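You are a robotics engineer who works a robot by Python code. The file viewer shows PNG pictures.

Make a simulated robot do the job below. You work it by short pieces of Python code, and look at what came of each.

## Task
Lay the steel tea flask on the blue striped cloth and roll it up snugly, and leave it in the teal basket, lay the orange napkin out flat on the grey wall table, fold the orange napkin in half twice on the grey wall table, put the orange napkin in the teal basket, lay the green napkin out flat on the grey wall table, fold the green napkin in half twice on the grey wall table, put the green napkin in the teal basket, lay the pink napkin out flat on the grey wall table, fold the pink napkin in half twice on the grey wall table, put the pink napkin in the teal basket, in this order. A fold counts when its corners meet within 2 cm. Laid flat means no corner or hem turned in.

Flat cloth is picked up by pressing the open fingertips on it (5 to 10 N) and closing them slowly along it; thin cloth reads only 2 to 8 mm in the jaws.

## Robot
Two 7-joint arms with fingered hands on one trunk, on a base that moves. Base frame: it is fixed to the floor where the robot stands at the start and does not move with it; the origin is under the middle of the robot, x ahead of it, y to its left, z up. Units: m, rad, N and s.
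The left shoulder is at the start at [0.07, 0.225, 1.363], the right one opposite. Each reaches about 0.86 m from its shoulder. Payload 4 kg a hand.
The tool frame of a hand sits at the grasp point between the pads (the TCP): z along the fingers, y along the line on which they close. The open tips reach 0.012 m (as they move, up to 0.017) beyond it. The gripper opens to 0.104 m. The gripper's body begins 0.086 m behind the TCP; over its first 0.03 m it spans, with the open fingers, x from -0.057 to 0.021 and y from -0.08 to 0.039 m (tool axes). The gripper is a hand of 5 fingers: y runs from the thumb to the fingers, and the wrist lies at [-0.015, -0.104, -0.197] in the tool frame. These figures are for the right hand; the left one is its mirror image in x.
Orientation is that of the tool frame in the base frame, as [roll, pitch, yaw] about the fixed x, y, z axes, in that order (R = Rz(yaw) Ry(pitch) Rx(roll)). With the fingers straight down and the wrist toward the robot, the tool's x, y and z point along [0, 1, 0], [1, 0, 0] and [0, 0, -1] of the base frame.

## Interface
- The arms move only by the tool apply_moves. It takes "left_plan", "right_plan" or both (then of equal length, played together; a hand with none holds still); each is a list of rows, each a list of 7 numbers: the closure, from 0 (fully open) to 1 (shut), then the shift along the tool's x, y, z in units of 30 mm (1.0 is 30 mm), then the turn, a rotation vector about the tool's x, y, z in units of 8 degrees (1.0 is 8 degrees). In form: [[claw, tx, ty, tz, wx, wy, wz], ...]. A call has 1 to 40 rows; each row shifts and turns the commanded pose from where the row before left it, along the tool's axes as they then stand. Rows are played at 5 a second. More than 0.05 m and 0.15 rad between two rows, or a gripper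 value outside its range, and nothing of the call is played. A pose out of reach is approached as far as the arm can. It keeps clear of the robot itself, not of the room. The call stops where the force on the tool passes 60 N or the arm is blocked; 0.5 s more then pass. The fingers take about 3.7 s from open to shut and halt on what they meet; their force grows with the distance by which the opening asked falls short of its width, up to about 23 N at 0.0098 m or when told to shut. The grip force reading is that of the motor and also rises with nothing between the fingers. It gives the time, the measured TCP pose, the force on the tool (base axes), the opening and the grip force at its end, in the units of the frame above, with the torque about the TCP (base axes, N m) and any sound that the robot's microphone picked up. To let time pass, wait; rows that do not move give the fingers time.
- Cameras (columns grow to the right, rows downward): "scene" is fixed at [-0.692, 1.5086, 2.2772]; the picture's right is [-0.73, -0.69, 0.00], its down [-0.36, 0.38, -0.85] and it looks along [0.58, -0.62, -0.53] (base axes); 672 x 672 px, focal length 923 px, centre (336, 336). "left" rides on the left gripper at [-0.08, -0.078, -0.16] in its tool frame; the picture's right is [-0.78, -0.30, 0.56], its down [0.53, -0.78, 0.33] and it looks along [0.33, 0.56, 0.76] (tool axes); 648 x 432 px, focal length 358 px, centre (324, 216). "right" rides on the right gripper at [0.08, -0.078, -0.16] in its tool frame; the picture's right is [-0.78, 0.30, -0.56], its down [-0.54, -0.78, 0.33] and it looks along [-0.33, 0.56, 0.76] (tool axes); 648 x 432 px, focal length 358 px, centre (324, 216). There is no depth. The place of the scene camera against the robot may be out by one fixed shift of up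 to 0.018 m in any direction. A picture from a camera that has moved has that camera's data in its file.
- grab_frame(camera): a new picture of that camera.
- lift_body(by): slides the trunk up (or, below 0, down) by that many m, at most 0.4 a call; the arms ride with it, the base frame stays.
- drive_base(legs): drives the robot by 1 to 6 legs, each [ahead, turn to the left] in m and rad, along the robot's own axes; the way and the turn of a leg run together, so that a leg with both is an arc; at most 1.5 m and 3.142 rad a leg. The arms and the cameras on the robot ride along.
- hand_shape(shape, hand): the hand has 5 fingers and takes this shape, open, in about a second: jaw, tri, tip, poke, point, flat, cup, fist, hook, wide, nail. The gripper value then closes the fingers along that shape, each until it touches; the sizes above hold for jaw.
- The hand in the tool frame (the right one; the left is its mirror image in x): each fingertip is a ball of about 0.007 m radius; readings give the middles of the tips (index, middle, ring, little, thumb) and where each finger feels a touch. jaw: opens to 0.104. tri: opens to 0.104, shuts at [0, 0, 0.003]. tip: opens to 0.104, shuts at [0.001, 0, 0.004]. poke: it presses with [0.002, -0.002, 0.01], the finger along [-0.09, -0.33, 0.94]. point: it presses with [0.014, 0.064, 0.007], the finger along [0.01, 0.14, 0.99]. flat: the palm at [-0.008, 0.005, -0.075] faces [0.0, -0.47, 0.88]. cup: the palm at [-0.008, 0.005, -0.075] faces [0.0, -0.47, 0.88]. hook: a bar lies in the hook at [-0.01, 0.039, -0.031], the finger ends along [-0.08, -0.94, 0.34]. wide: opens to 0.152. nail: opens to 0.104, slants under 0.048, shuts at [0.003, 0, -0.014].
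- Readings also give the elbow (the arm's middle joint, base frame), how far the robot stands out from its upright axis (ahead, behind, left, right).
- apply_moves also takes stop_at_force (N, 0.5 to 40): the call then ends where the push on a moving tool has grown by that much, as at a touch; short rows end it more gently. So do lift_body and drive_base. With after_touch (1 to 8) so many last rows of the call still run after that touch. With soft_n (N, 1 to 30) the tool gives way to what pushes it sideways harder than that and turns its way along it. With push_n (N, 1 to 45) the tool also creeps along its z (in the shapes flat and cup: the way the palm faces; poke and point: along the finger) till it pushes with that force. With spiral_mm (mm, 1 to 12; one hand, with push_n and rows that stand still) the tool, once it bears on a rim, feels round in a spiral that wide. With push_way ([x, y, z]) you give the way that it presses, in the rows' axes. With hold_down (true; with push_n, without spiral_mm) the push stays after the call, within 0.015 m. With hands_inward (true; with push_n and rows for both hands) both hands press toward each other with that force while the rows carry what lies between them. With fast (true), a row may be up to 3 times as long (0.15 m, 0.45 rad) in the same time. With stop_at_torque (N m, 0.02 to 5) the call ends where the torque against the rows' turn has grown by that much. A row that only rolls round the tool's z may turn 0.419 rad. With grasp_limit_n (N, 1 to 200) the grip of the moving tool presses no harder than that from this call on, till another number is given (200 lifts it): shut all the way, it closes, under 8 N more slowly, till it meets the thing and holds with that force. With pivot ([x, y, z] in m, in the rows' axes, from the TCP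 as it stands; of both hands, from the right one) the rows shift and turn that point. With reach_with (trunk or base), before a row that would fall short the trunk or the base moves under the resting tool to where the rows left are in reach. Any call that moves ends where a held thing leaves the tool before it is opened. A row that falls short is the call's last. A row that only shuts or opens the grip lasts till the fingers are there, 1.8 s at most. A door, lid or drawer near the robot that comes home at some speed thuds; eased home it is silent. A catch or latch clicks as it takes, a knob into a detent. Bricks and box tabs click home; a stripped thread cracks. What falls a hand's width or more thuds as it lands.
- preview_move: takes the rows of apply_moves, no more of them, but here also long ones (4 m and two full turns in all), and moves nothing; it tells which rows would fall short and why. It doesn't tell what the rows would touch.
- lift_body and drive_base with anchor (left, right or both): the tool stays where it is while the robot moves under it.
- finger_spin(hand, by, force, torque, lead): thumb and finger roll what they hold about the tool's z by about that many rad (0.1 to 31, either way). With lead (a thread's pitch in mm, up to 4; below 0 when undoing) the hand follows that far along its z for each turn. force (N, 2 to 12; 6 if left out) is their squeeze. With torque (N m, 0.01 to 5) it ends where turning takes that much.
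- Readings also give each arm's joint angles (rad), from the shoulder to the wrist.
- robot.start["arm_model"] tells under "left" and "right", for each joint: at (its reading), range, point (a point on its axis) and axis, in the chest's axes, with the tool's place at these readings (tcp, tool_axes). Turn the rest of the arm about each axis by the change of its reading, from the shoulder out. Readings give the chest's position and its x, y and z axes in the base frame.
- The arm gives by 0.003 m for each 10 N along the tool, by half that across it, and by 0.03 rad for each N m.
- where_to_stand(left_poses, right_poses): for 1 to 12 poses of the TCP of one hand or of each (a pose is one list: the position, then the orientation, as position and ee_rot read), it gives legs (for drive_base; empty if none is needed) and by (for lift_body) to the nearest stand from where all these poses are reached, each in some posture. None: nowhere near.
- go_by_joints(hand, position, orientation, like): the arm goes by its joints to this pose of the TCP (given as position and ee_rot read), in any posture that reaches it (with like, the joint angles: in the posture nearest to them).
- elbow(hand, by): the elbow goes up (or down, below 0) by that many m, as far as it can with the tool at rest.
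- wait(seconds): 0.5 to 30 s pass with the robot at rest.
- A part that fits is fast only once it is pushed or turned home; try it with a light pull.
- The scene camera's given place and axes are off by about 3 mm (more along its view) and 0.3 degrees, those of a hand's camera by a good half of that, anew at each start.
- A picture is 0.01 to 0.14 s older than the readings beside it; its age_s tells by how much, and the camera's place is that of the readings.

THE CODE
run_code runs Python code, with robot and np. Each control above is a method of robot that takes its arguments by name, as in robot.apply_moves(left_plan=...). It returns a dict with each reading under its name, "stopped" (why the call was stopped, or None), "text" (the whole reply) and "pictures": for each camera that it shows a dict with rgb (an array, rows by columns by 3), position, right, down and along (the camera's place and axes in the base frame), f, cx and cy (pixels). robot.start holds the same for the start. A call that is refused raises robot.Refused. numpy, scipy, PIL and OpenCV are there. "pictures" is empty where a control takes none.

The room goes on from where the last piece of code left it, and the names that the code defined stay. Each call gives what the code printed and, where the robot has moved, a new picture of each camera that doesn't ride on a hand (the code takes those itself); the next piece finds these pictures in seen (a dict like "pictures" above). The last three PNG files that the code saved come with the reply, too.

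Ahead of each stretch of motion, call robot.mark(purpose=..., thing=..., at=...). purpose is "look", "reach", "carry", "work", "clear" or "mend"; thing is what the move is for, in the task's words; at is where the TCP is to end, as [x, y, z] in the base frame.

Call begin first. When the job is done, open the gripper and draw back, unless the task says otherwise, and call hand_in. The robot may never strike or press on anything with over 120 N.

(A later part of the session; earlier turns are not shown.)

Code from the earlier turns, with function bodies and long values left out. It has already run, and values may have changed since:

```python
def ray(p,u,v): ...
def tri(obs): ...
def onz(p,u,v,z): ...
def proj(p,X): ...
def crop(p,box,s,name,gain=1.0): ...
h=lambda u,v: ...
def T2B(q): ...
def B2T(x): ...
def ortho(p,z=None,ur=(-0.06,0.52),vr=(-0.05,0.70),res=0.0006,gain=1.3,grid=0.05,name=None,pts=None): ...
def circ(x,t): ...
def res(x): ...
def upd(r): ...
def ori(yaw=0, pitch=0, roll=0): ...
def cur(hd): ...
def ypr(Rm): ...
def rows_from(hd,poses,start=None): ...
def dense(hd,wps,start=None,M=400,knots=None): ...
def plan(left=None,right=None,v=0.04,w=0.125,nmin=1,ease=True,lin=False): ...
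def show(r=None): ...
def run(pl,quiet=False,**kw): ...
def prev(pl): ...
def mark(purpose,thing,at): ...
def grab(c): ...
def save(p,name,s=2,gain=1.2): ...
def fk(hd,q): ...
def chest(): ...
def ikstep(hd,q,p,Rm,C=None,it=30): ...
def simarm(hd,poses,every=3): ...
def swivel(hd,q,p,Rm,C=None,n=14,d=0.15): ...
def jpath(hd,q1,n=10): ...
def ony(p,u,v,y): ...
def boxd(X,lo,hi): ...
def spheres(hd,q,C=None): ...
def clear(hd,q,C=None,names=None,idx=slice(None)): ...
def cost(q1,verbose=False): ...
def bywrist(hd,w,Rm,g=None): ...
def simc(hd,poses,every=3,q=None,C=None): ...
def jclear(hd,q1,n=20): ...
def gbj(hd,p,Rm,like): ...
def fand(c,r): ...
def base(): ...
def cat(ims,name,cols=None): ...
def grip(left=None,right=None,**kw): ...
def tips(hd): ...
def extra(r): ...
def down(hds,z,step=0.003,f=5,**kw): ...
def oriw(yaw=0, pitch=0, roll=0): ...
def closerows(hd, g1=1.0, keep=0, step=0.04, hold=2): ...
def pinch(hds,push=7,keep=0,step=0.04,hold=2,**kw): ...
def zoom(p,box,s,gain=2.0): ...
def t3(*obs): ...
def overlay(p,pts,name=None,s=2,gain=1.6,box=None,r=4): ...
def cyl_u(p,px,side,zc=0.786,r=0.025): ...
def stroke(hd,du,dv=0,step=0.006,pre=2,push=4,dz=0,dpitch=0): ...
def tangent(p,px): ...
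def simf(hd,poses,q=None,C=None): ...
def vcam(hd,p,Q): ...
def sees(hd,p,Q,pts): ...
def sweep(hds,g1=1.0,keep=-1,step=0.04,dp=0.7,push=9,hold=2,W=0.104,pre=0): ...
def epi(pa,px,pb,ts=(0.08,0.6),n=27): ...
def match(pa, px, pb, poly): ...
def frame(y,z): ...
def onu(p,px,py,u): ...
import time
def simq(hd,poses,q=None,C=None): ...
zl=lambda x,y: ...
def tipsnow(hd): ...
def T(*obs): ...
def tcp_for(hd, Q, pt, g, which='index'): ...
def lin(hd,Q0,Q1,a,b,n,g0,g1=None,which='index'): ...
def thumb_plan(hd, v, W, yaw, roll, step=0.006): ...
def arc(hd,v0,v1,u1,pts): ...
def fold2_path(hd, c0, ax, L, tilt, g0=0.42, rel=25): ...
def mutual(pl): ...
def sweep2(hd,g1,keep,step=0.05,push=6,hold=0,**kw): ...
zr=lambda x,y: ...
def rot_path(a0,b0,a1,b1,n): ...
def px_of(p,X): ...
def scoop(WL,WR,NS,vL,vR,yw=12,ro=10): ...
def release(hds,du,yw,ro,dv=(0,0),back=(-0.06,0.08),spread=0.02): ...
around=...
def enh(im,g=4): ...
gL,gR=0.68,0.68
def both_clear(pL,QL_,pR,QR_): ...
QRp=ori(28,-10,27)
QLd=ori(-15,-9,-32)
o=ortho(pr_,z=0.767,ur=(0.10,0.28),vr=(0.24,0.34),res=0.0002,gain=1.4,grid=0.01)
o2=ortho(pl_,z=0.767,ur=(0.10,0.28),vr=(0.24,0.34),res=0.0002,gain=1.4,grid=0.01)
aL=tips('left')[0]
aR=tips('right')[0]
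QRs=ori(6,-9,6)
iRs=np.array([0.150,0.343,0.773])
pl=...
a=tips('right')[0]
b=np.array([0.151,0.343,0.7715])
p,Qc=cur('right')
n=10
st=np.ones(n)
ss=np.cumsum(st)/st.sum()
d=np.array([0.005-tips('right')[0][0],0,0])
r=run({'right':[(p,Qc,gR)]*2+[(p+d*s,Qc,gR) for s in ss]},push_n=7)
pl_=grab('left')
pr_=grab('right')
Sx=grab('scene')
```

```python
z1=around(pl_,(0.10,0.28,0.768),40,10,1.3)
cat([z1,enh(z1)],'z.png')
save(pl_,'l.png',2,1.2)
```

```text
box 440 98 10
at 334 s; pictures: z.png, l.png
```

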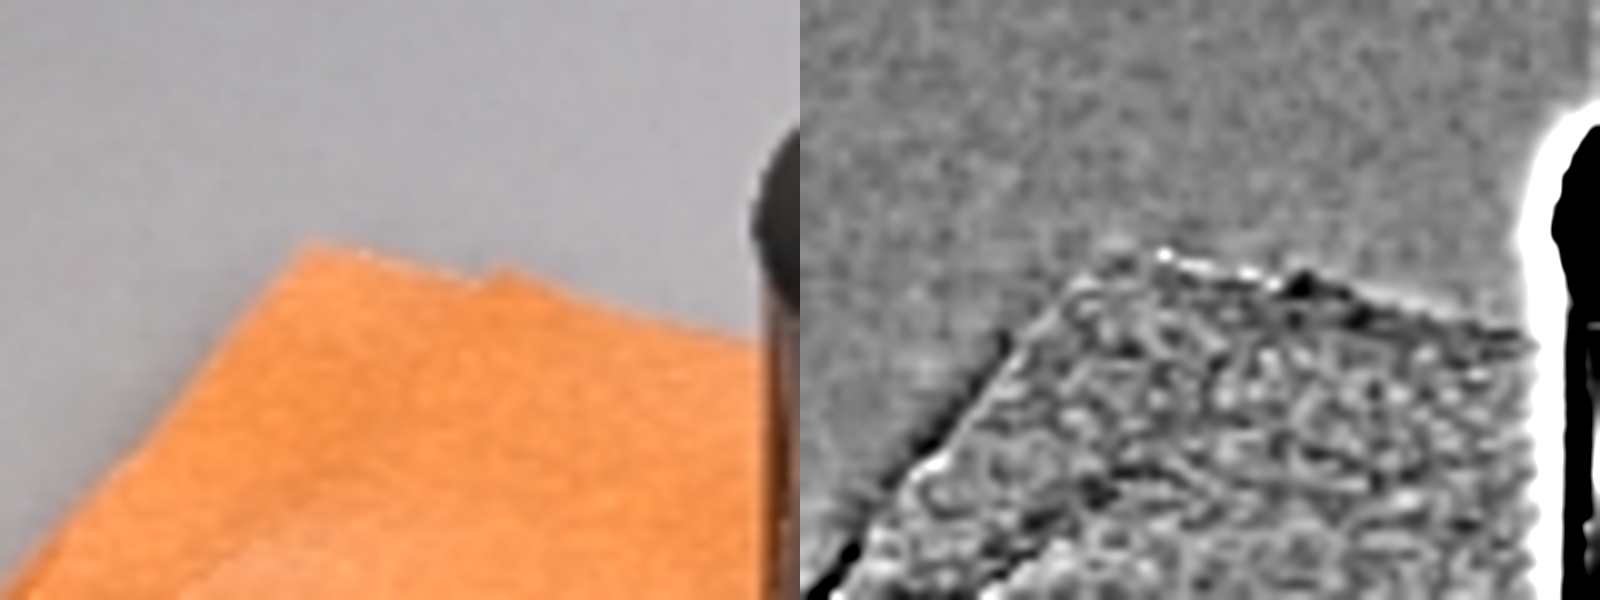

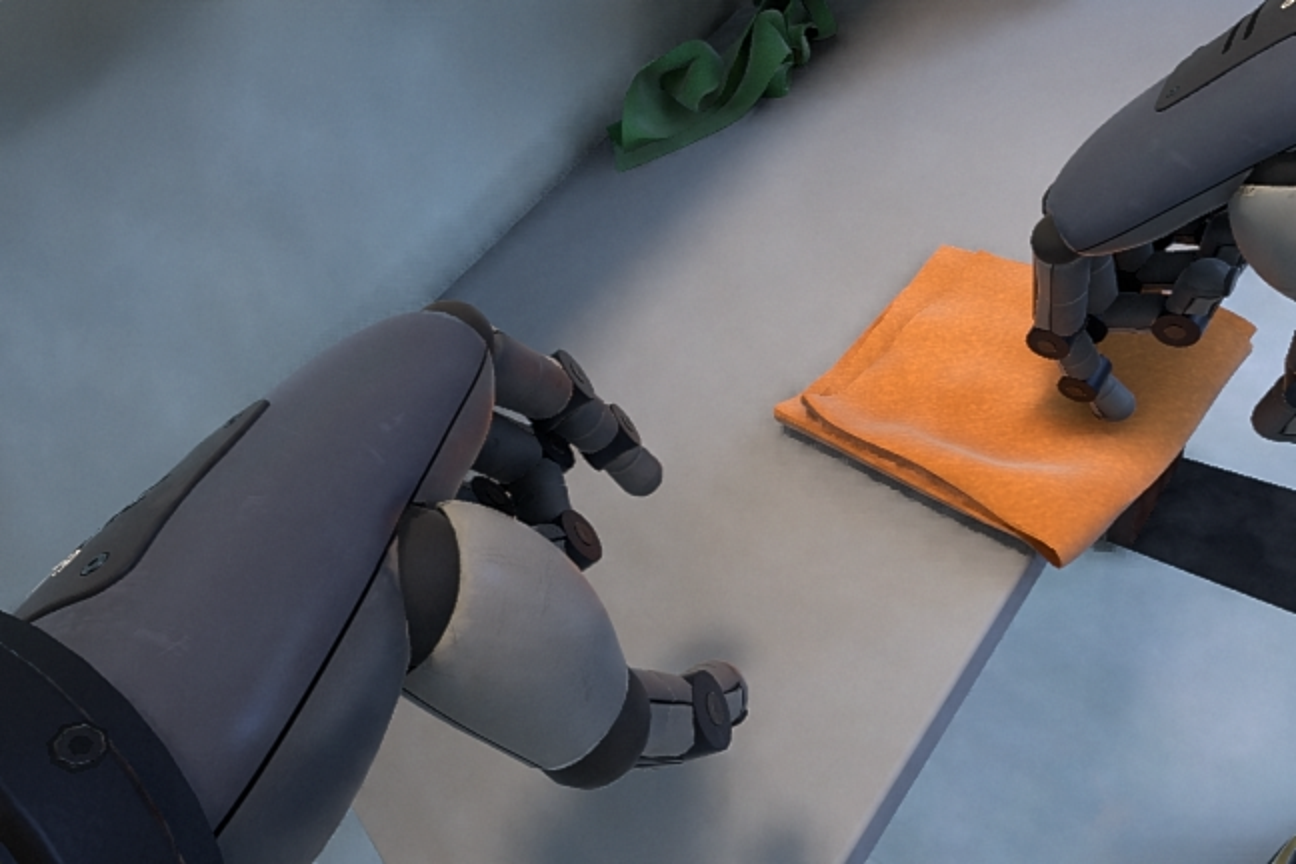

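```python
p,Qc=cur('right');e0=tips('right')[0];Q1=ori(10,46,8)
pl={'right':lin('right',Qc,Qc,e0,e0+[0,0,0.008],1,gR,0.58)+lin('right',Qc,Q1,e0+[0,0,0.008],e0+[0.002,0,0.016],8,0.58,0.42)}
Qs,e,elb,mn=simq('right',pl['right']);print(e,np.round(Qs[-1],2),np.round(elb,2),mn)
if prev(pl):
    mark('reach','orange napkin',(0.0,0.342,0.776))
    r=run(pl);print(tips('right')[[0,4]])
    pl_=grab('left'); pr_=grab('right')
    save(pr_,'r.png',2,1.2)
```

```text
0.00013052500307402995 [ 0.77  0.16 -2.36  1.55 -0.71 -1.79  2.4 ] [-0.11  0.07  1.02] {'wall': 0.092, 'back': 0.396, 'shelf': 0.204, 'basket': 0.257, 'table': 0.004, 'fan': 0.362}
9 rows: ['every row is in reach']
left p [0.0506 0.5101 0.8692] ypr [-35.9  12.  -14.1] w 0.0511 gf 0.1 F [ 0.4 -0.9  0. ] elb [-0.294  0.807  1.049] q [0.124, 0.881, -0.527, 1.972, 1.07, -0.709, -0.021]
right p [-0.021   0.3407  0.7617] ypr [10.2 46.   7.9] w 0.0591 gf 0.1 F [ 2.4 -1.   3.4] elb [-0.145  0.034  0.992] q [0.6, 0.288, -2.112, 1.559, -0.953, -1.648, 2.251]
stopped None clock 336.7 chest [-0.3959  0.3305  1.2628]
 err right [ 0.0001 -0.0002 -0.0001] 0.2
[[ 0.0082  0.3416  0.7857]
 [-0.0452  0.3405  0.7333]]
at 337 s; pictures: scene, r.png
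```

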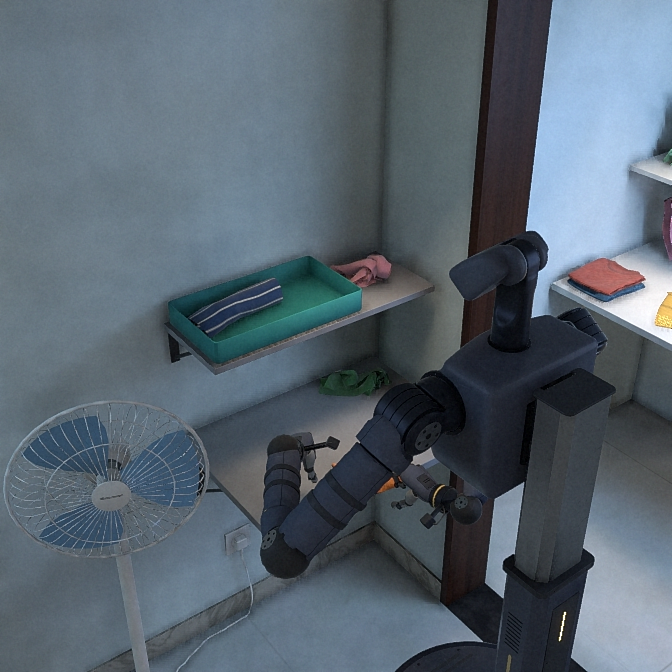

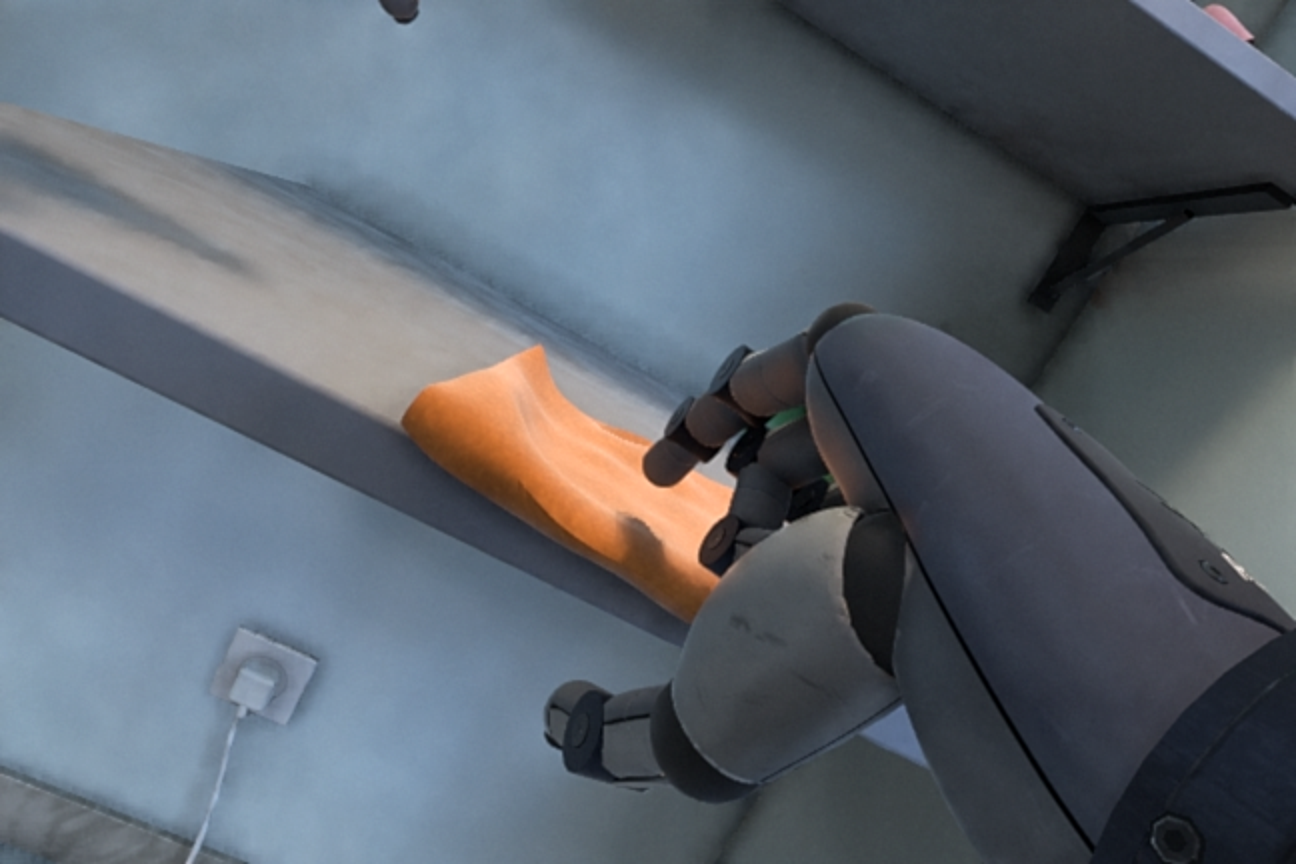

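```python
import inspect
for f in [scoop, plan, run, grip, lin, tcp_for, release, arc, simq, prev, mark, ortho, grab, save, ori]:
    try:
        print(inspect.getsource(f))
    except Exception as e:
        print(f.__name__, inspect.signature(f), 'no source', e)
```

```text
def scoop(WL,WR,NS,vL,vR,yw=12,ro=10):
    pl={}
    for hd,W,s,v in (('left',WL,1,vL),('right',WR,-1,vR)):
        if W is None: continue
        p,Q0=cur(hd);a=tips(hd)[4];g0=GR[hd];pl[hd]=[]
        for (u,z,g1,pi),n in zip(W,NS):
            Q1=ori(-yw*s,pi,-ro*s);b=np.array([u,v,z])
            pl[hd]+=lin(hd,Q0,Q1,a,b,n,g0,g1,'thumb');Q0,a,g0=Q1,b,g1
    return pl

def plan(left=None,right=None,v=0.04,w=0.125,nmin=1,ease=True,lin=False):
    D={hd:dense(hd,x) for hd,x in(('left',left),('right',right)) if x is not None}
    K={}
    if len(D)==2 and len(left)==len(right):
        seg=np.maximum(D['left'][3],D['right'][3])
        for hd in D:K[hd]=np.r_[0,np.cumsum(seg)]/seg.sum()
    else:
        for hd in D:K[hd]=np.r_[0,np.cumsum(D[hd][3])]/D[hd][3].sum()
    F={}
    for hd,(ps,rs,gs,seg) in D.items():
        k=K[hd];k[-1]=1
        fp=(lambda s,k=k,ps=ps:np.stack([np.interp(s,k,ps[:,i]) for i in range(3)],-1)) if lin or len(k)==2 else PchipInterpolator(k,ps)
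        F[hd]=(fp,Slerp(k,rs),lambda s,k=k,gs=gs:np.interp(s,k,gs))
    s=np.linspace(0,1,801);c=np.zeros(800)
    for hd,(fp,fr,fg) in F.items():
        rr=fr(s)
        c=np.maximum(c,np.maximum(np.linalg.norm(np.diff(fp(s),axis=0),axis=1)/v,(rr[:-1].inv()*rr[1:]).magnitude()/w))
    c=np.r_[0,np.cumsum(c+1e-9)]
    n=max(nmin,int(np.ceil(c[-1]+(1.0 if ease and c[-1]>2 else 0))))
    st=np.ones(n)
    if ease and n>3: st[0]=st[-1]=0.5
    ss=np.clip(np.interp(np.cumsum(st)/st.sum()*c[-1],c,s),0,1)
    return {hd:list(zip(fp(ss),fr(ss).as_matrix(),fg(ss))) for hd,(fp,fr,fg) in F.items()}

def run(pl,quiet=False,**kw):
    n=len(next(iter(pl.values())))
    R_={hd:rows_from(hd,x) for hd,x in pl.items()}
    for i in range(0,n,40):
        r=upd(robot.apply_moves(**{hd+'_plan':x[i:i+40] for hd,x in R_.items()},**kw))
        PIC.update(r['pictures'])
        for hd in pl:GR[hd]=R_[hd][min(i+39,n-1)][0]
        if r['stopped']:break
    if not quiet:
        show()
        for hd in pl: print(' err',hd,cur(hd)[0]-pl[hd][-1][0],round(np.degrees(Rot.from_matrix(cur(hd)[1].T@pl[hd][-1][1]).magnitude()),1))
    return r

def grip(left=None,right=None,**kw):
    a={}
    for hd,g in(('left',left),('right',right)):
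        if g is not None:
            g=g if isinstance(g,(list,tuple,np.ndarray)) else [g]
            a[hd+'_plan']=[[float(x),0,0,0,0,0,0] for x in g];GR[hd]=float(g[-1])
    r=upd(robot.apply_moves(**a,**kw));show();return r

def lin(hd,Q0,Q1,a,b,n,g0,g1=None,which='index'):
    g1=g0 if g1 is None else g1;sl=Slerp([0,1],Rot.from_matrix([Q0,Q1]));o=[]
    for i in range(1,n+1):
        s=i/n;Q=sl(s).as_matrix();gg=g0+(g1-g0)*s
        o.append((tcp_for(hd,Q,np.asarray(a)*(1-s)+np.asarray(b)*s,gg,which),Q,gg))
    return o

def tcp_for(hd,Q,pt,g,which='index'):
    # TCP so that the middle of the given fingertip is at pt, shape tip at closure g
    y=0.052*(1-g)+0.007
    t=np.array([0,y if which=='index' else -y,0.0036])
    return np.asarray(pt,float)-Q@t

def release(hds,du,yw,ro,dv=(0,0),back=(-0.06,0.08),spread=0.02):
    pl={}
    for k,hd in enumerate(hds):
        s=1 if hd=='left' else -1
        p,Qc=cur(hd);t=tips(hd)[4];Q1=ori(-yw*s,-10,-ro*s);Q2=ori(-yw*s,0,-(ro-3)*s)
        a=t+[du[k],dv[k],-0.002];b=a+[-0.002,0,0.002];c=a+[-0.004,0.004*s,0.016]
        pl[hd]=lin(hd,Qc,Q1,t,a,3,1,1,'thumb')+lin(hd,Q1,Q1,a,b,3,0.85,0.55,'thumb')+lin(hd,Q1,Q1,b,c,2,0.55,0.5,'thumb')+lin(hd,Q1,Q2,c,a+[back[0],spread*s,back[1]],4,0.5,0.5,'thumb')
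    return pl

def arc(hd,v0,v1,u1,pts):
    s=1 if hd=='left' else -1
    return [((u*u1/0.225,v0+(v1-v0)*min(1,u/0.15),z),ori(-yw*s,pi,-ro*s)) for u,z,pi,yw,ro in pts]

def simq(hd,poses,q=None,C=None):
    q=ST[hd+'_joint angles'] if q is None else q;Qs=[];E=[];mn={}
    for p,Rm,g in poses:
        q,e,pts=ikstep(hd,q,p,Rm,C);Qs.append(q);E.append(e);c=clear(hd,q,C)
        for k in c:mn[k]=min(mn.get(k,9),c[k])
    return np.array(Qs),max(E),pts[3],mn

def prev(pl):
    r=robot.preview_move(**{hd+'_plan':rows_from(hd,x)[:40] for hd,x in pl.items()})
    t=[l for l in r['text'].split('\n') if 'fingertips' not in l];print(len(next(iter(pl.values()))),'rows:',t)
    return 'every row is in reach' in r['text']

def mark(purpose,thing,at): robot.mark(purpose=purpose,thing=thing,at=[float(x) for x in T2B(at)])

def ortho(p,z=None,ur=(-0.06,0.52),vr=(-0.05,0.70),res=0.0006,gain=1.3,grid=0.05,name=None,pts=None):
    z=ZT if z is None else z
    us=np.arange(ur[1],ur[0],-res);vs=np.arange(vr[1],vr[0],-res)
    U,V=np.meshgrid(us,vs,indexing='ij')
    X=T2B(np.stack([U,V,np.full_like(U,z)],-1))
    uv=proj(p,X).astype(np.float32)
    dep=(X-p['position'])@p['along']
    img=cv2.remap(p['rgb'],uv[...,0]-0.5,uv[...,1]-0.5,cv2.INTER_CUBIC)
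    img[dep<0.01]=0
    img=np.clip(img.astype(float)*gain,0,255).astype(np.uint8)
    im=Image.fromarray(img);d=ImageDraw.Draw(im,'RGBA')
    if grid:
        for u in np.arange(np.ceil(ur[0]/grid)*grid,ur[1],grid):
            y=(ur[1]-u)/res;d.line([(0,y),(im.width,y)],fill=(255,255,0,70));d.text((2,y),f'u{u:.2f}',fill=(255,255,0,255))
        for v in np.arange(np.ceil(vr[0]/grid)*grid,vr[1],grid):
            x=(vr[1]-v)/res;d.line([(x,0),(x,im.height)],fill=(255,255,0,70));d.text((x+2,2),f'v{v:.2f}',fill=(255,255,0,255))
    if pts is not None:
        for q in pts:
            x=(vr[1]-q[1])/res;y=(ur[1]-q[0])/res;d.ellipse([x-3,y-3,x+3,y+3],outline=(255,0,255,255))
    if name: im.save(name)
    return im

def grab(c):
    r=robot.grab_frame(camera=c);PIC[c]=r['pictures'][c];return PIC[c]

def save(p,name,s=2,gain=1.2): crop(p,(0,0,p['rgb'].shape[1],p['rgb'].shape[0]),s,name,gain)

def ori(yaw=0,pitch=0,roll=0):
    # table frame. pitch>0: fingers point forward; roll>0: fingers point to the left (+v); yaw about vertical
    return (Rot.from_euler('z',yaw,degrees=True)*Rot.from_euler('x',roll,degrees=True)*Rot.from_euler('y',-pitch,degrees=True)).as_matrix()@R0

at 337 s; pictures: none, as the robot has not moved
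```

```python
a=grab('left');b=grab('right');c=grab('scene')
save(a,'a.png',2);save(b,'b.png',2);save(c,'c.png',1.5)
show();print(tipsnow() if callable(tipsnow) else '')
```

```text
left p [0.0506 0.5101 0.8692] ypr [-35.9  12.  -14.1] w 0.0511 gf 0.1 F [ 0.4 -0.9  0. ] elb [-0.294  0.807  1.049] q [0.124, 0.881, -0.527, 1.972, 1.07, -0.709, -0.021]
right p [-0.021   0.3407  0.7617] ypr [10.2 46.   7.9] w 0.0591 gf 0.1 F [ 2.4 -1.   3.4] elb [-0.145  0.034  0.992] q [0.6, 0.288, -2.112, 1.559, -0.953, -1.648, 2.251]
stopped None clock 336.7 chest [-0.3959  0.3305  1.2628]
Traceback (most recent call last):
  File "code155", line 3, in <module>
    show();print(tipsnow() if callable(tipsnow) else '')
                 ~~~~~~~^^
TypeError: tipsnow() missing 1 required positional argument: 'hd'
at 337 s; pictures: a.png, b.png, c.png
```

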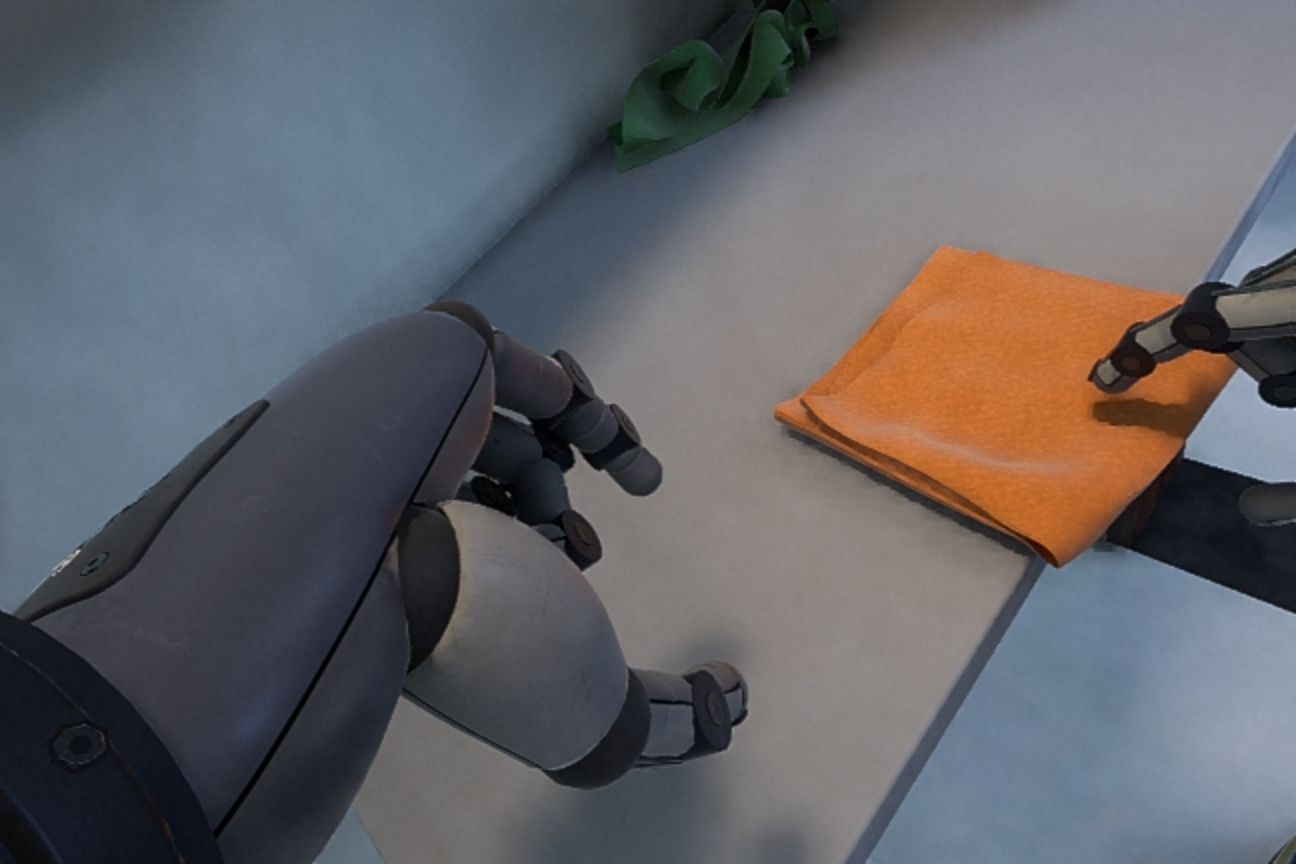

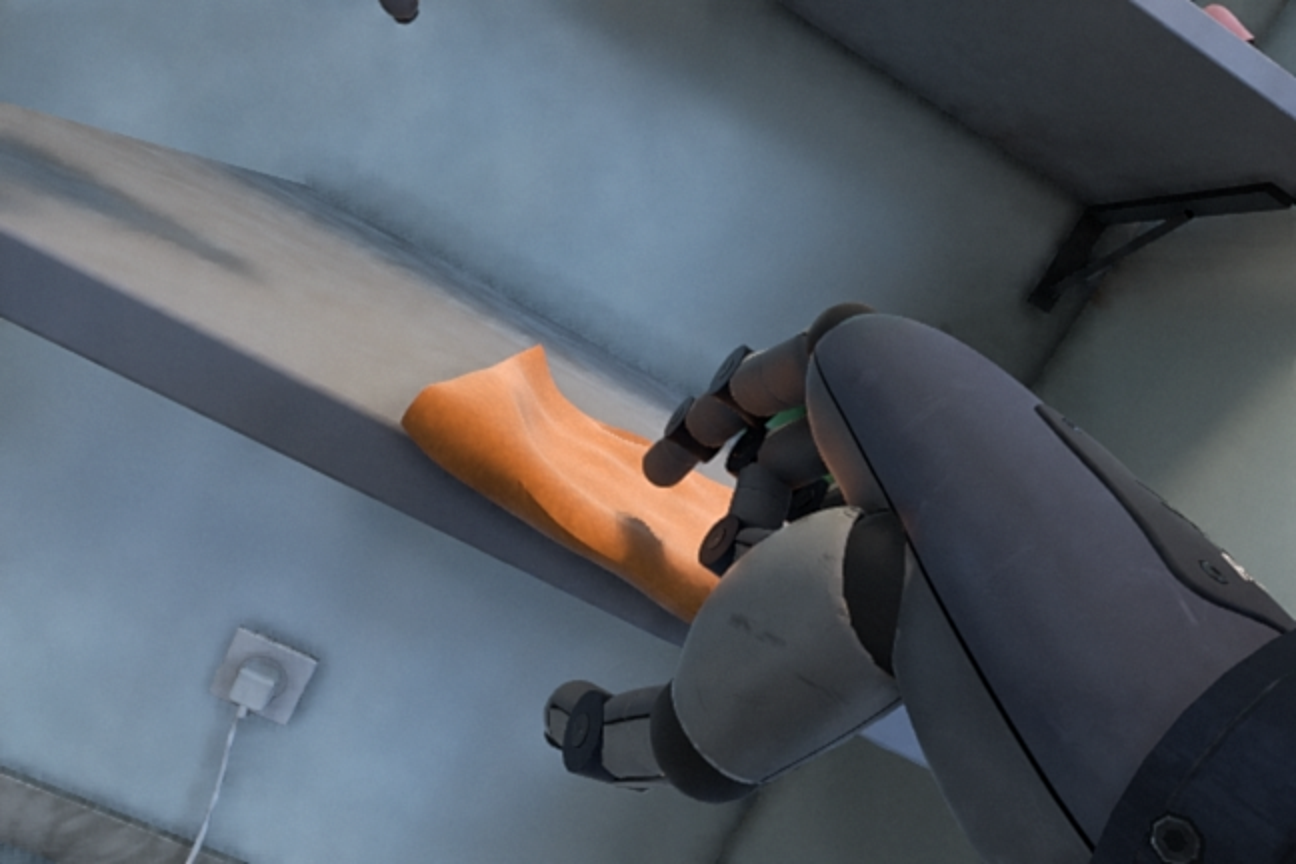

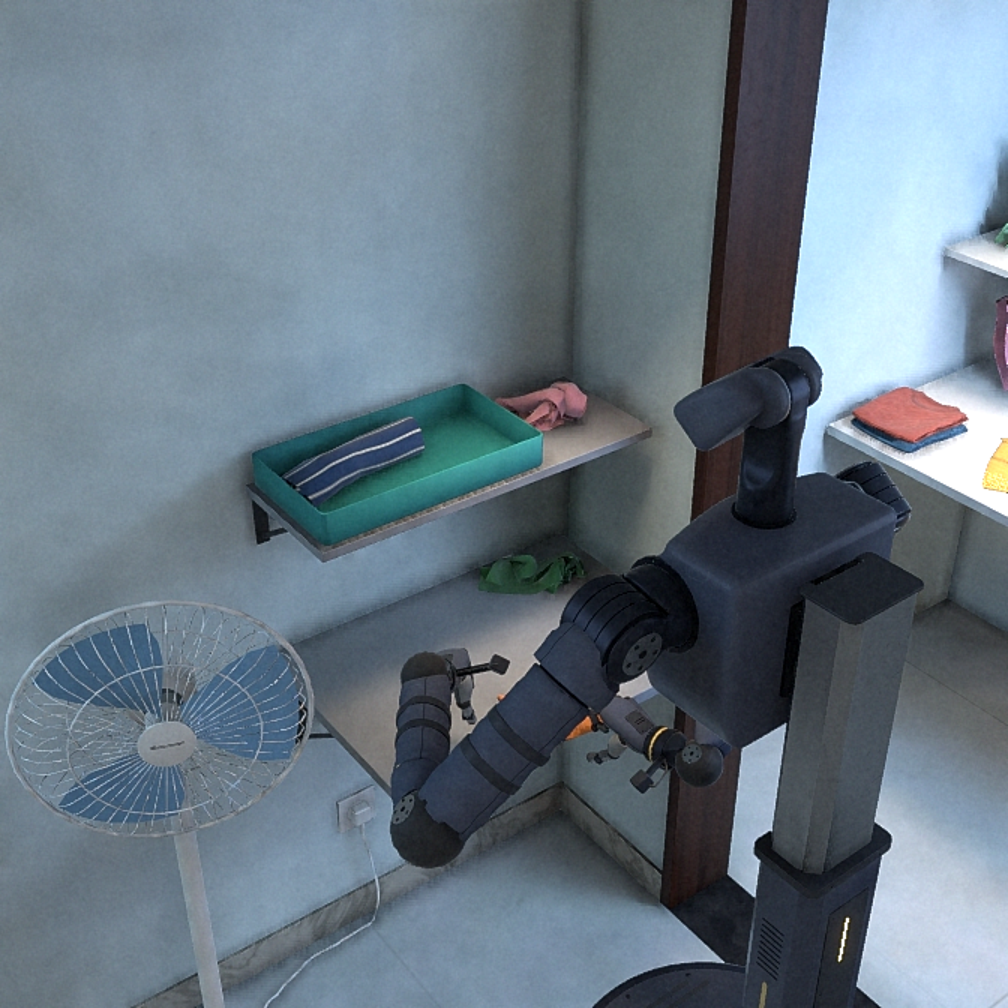

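```python
WR=[(-0.0105,0.741,0.5,48),(-0.0088,0.756,0.66,50),(-0.0045,0.7655,0.77,52)]
pl=scoop(None,WR,[3,2,2],None,0.342,10,8)
for p,Q,g in pl['right']:
    y=0.052*(1-g)+0.007
    print(p.round(4),'idx',(p+Q@[0,y,0.0036]).round(4),'th',(p+Q@[0,-y,0.0036]).round(4),round(g,2))
print(simq('right',pl['right'])[1:]); prev(pl)
```

```text
[-0.0114  0.341   0.7641] idx [0.0159 0.3426 0.7874] th [-0.0336  0.341   0.7358] 0.45
[-0.0011  0.3413  0.7659] idx [0.025  0.3427 0.7885] th [-0.0221  0.3415  0.7384] 0.47
[0.0093 0.3417 0.7677] idx [0.0342 0.3429 0.7896] th [-0.0105  0.342   0.741 ] 0.5
[0.0069 0.3415 0.7724] idx [0.0287 0.3426 0.7916] th [-0.0096  0.342   0.7485] 0.58
[0.0046 0.3414 0.777 ] idx [0.0234 0.3423 0.7934] th [-0.0088  0.342   0.756 ] 0.66
[0.0046 0.3413 0.7798] idx [0.0212 0.3421 0.7943] th [-0.0066  0.342   0.7608] 0.72
[0.0046 0.3412 0.7825] idx [0.0192 0.342  0.7951] th [-0.0045  0.342   0.7655] 0.77
(np.float64(0.00011678056040377722), array([-0.1423,  0.0375,  0.9976]), {'wall': 0.194, 'back': 0.401, 'shelf': 0.293, 'basket': 0.316, 'table': 0.021, 'fan': 0.407})
7 rows: ['every row is in reach']
at 337 s; pictures: scene
```

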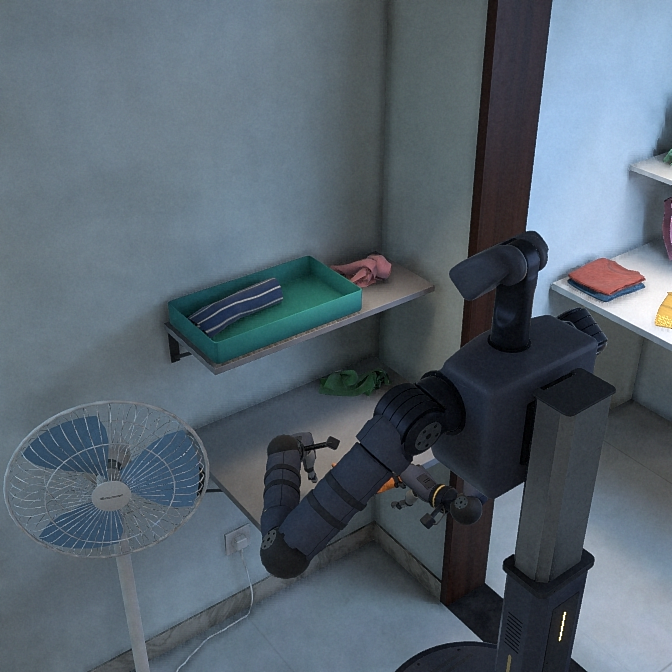

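```python
WR=[(-0.0105,0.741,0.5,48),(-0.009,0.756,0.66,50),(-0.006,0.765,0.77,52)]
pl=scoop(None,WR,[3,2,2],None,0.342,10,8)
mark('reach','orange napkin',pl['right'][-1][0])
r=run(pl,grasp_limit_n=8)
a=grab('left');b=grab('right')
cat([zoom(a,(360,100,648,320),4,1.2),zoom(b,(170,130,458,350),4,1.2)],'a.png',2)
```

```text
left p [0.0505 0.5101 0.8691] ypr [-35.9  11.8 -14.1] w 0.0511 gf 0.0 F [-0.8 -0.9  0. ] elb [-0.294  0.807  1.049] q [0.122, 0.881, -0.527, 1.972, 1.07, -0.71, -0.021]
right p [0.0031 0.3412 0.7816] ypr [ 9.6 52.1  8.3] w 0.0281 gf 1.4 F [ 1.4 -1.9  0.2] elb [-0.142  0.037  0.993] q [0.611, 0.279, -2.084, 1.522, -1.018, -1.676, 2.264]
stopped None clock 338.5 chest [-0.3959  0.3306  1.2627]
 err right [-0.      0.     -0.0004] 0.5
at 338 s; pictures: scene
```

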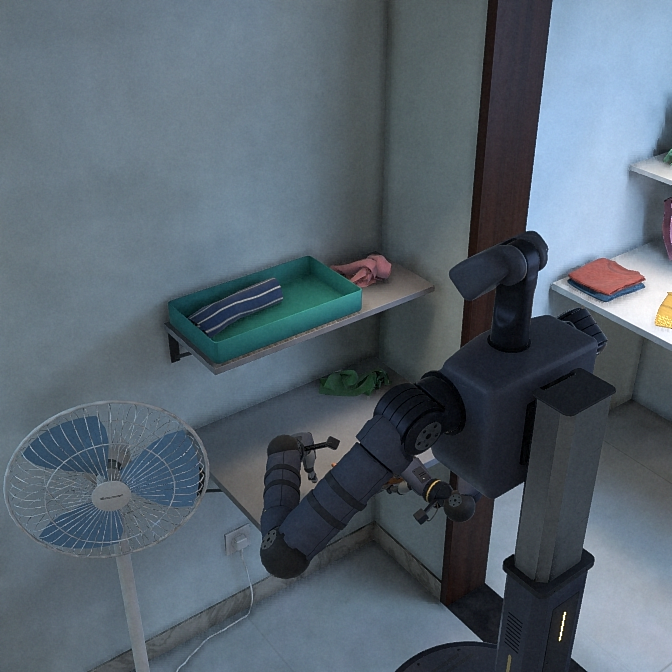

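View a.png

```text
The path a.png is not an absolute path, it should start with `/`. Maybe you meant /a.png?
```

```python
im=cat([zoom(a,(360,100,648,320),3,1.2),zoom(b,(170,130,458,350),3,1.2)],'a2.png',2)
print(tips('right')[[0,4]])
```

```text
[[ 0.017   0.3427  0.7938]
 [-0.0085  0.3423  0.7627]]
at 338 s; pictures: a2.png
```

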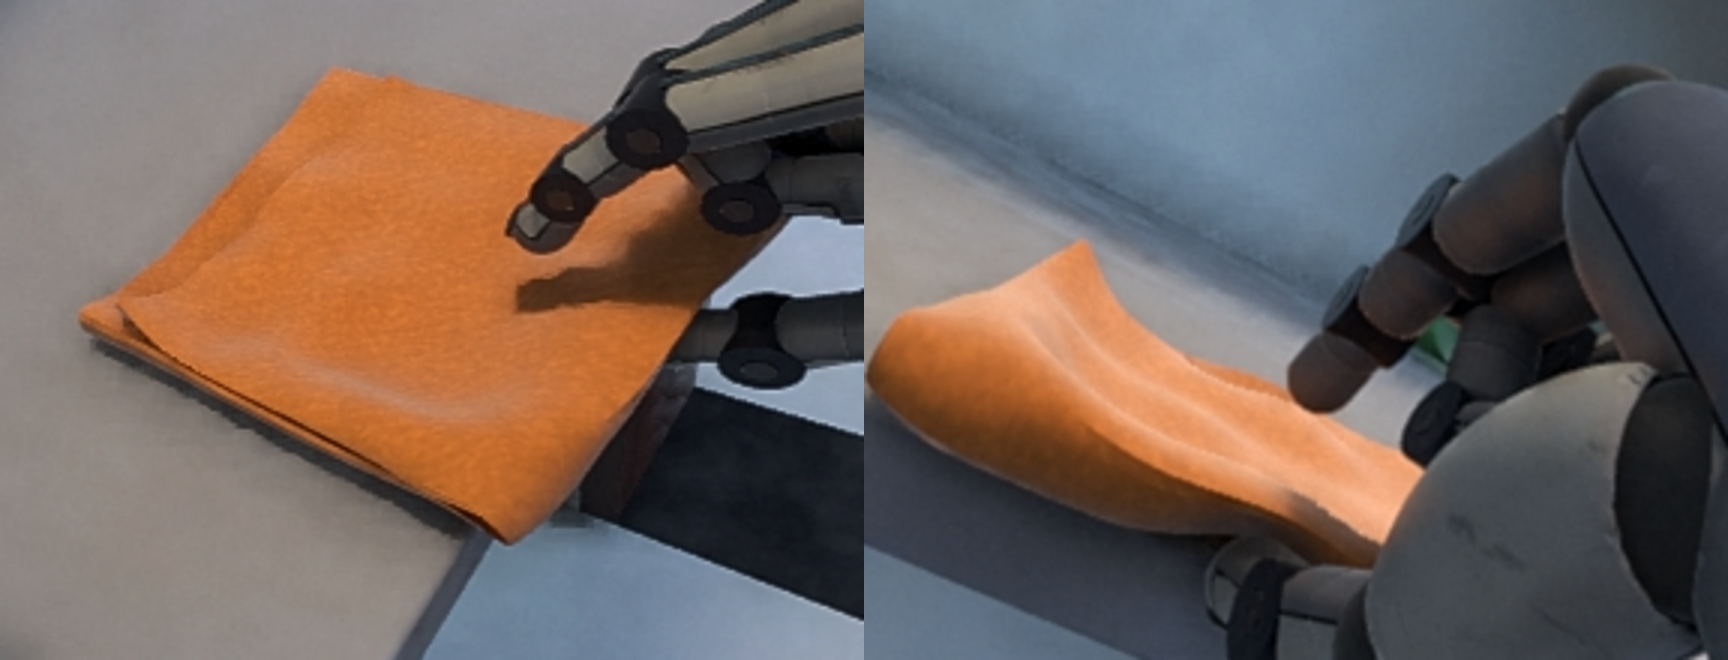

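```python
pl=scoop(None,[(-0.004,0.7675,0.9,54),(-0.003,0.769,1.0,55),(-0.003,0.769,1.0,55)],[2,2,2],None,0.342,10,8)
r=run(pl,grasp_limit_n=8)
a=grab('left');b=grab('right')
cat([zoom(a,(360,100,648,320),3,1.2),zoom(b,(170,130,458,350),3,1.2)],'a2.png',2)
print(tips('right')[[0,4]])
```

```text
left p [0.0504 0.51   0.8691] ypr [-35.9  11.8 -14.1] w 0.0511 gf 0.1 F [-0.4 -1.   0.6] elb [-0.294  0.807  1.049] q [0.122, 0.881, -0.529, 1.972, 1.07, -0.709, -0.021]
right p [-0.0025  0.3408  0.7765] ypr [10.3 54.6  7.9] w 0.0 gf 8.4 F [ 1.4 -2.8  2.5] elb [-0.156  0.039  0.985] q [0.56, 0.274, -2.059, 1.463, -1.096, -1.676, 2.276]
stopped None clock 340.2 chest [-0.396   0.3304  1.2629]
 err right [-0.0008 -0.0003 -0.0002] 0.5
[[ 0.005   0.3431  0.7796]
 [-0.0033  0.3425  0.767 ]]
at 341 s; pictures: scene, a2.png
```

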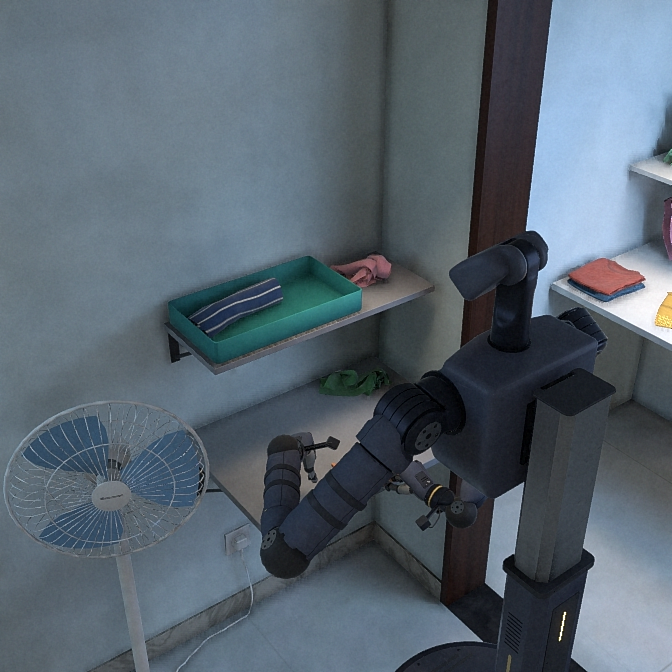

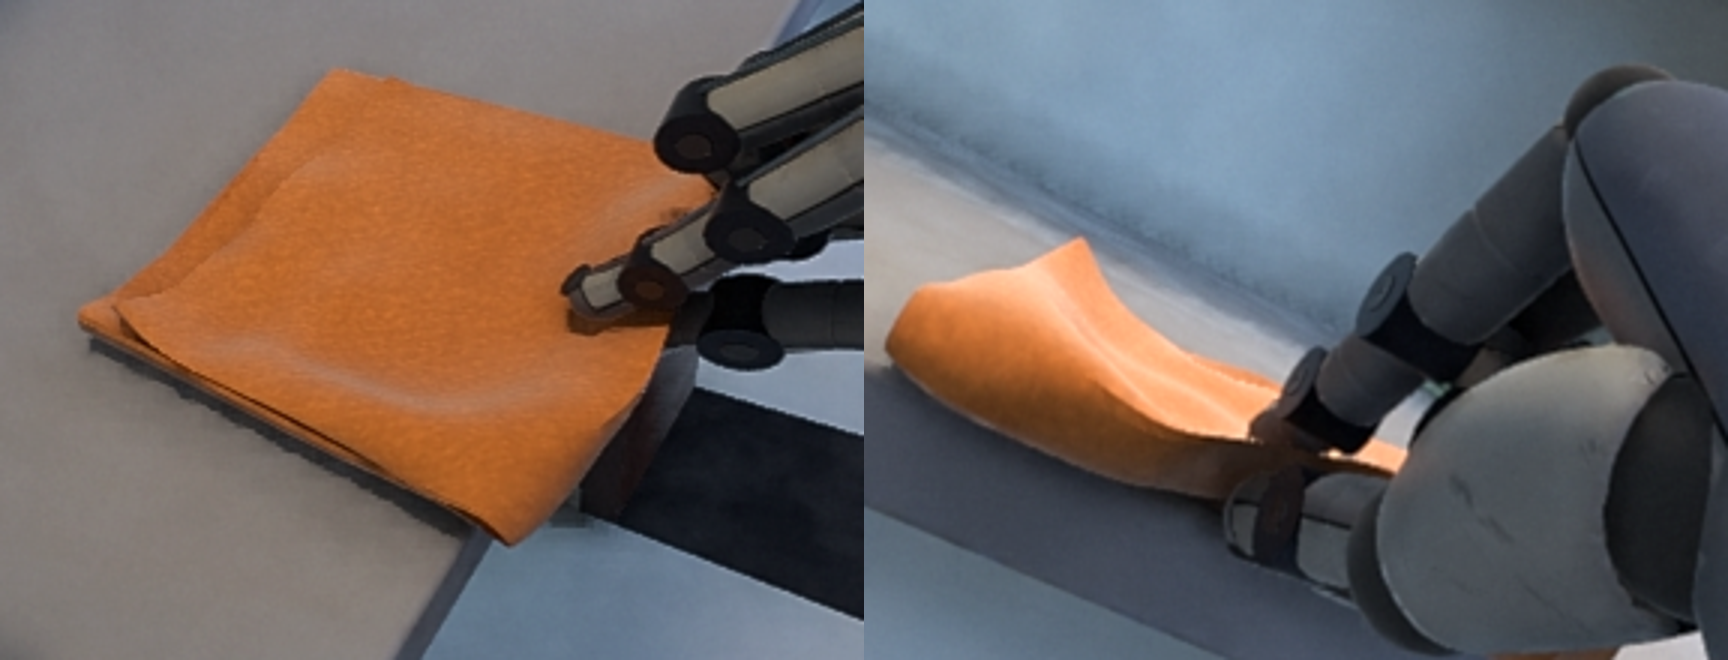

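```python
way=[((0.015,0.339,0.825),ori(9,53,7)),((0.055,0.332,0.895),ori(8,49,5)),((0.09,0.322,1.0),ori(6,45,3)),((0.11,0.315,1.15),ori(5,43,2)),((0.145,0.31,1.275),ori(4,40,0)),((0.225,0.306,1.31),ori(3,38,0)),((0.325,0.305,1.275),ori(2,36,0))]
pl=plan(right=way,v=0.04)
Qs,e,el,mn=simq('right',pl['right']);print(len(Qs),e,el,mn);print(Qs[::3].round(2))
print(mutual(pl));prev(pl)
way2=way+[((0.345,0.305,1.23),ori(2,34,0)),((0.322,0.305,1.185),ori(2,30,0)),((0.283,0.305,1.152),ori(2,25,0))]
pl2=plan(right=way2,v=0.04);Qs,e,el,mn=simq('right',pl2['right']);print(e,el,mn,Qs[-1].round(2));prev(pl2)
print([j['range'] for j in robot.start['arm_model']['right']['joints']] if 'joints' in robot.start['arm_model']['right'] else robot.start['arm_model']['right'])
```

```text
20 2.3101253004680806e-05 [-0.007   0.0287  1.2534] {'wall': 0.064, 'back': 0.078, 'shelf': 0.065, 'basket': 0.056, 'table': 0.018, 'fan': 0.375}
[[ 0.6   0.3  -2.04  1.54 -1.06 -1.66  2.22]
 [ 0.81  0.42 -1.92  1.92 -0.83 -1.62  1.94]
 [ 1.    0.49 -1.74  2.17 -0.52 -1.65  1.69]
 [ 1.18  0.49 -1.51  2.32 -0.18 -1.75  1.5 ]
 [ 1.4   0.45 -1.24  2.28  0.2  -1.8   1.33]
 [ 1.54  0.41 -1.1   1.95  0.4  -1.65  1.15]
 [ 1.52  0.33 -1.14  1.54  0.38 -1.35  1.04]]
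between arms 0.109
None
20 rows: ['every row is in reach']
2.718224378914257e-05 [-0.0176  0.0123  1.1995] {'wall': 0.064, 'back': 0.056, 'shelf': 0.005, 'basket': -0.012, 'table': 0.019, 'fan': 0.367} [ 1.34  0.37 -1.2   1.63  0.39 -1.38  1.12]
23 rows: ['every row is in reach']
{'at': [1.71758, 0.76603, -0.93166, 2.52392, -1.56242, 2.01655, -1.49819], 'range': [[-1.15192, 2.96706], [-0.40143, 2.56563], [-2.56563, 2.56563], [0.03491, 2.51327], [-2.86234, 2.86234], [-2.00713, 2.00713], [-3.00197, 3.00197]], 'point': [[0.0624, -0.1556, -0.0006], [0.0624, -0.2256, -0.0006], [0.133, -0.2942, 0.0102], [0.3067, -0.4428, 0.0488], [0.2912, -0.3522, 0.091], [0.2249, -0.1624, 0.1546], [0.2584, -0.1624, 0.1109]], 'axis': [[0.0, -1.0, -0.0004], [0.1517, 0.0004, -0.9884], [0.7123, -0.6933, 0.109], [-0.5305, -0.4302, 0.7304], [-0.3146, 0.9, 0.3016], [-0.7915, -0.0734, -0.6067], [0.6084, -0.0004, -0.7937]], 'slides': [False, False, False, False, False, False, False], 'tcp': [0.331, -0.1475, -0.0418], 'tool_axes': [[-0.0005, 1.0, -0.0008], [1.0, 0.0005, 0.0082], [0.0082, -0.0008, -1.0]]}
at 341 s; pictures: scene
```

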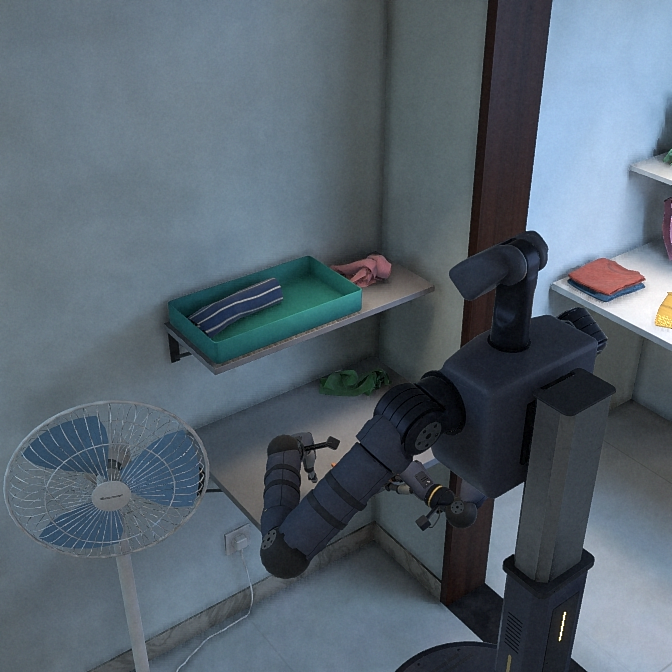

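```python
mark('carry','orange napkin',(0.283,0.305,1.152))
r=run(pl)
b=grab('right');c=grab('scene')
save(b,'b.png',2)
cat([zoom(c,(150,170,470,400),3.5,1.2)],'c.png')
```

```text
left p [0.0506 0.5099 0.8691] ypr [-35.9  11.8 -14.1] w 0.0511 gf 0.2 F [-0.9  0.3  0.6] elb [-0.294  0.807  1.049] q [0.124, 0.883, -0.527, 1.974, 1.07, -0.71, -0.019]
right p [0.3238 0.3041 1.2764] ypr [ 2.  36.4  0.1] w 0.0 gf 7.9 F [-0.8 -1.8  1.7] elb [-0.     0.027  1.246] q [1.494, 0.325, -1.114, 1.529, 0.347, -1.335, 1.03]
stopped None clock 345.1 chest [-0.3959  0.3304  1.2621]
 err right [-0.0012 -0.0009  0.0014] 0.4
at 346 s; pictures: scene, b.png, c.png
```

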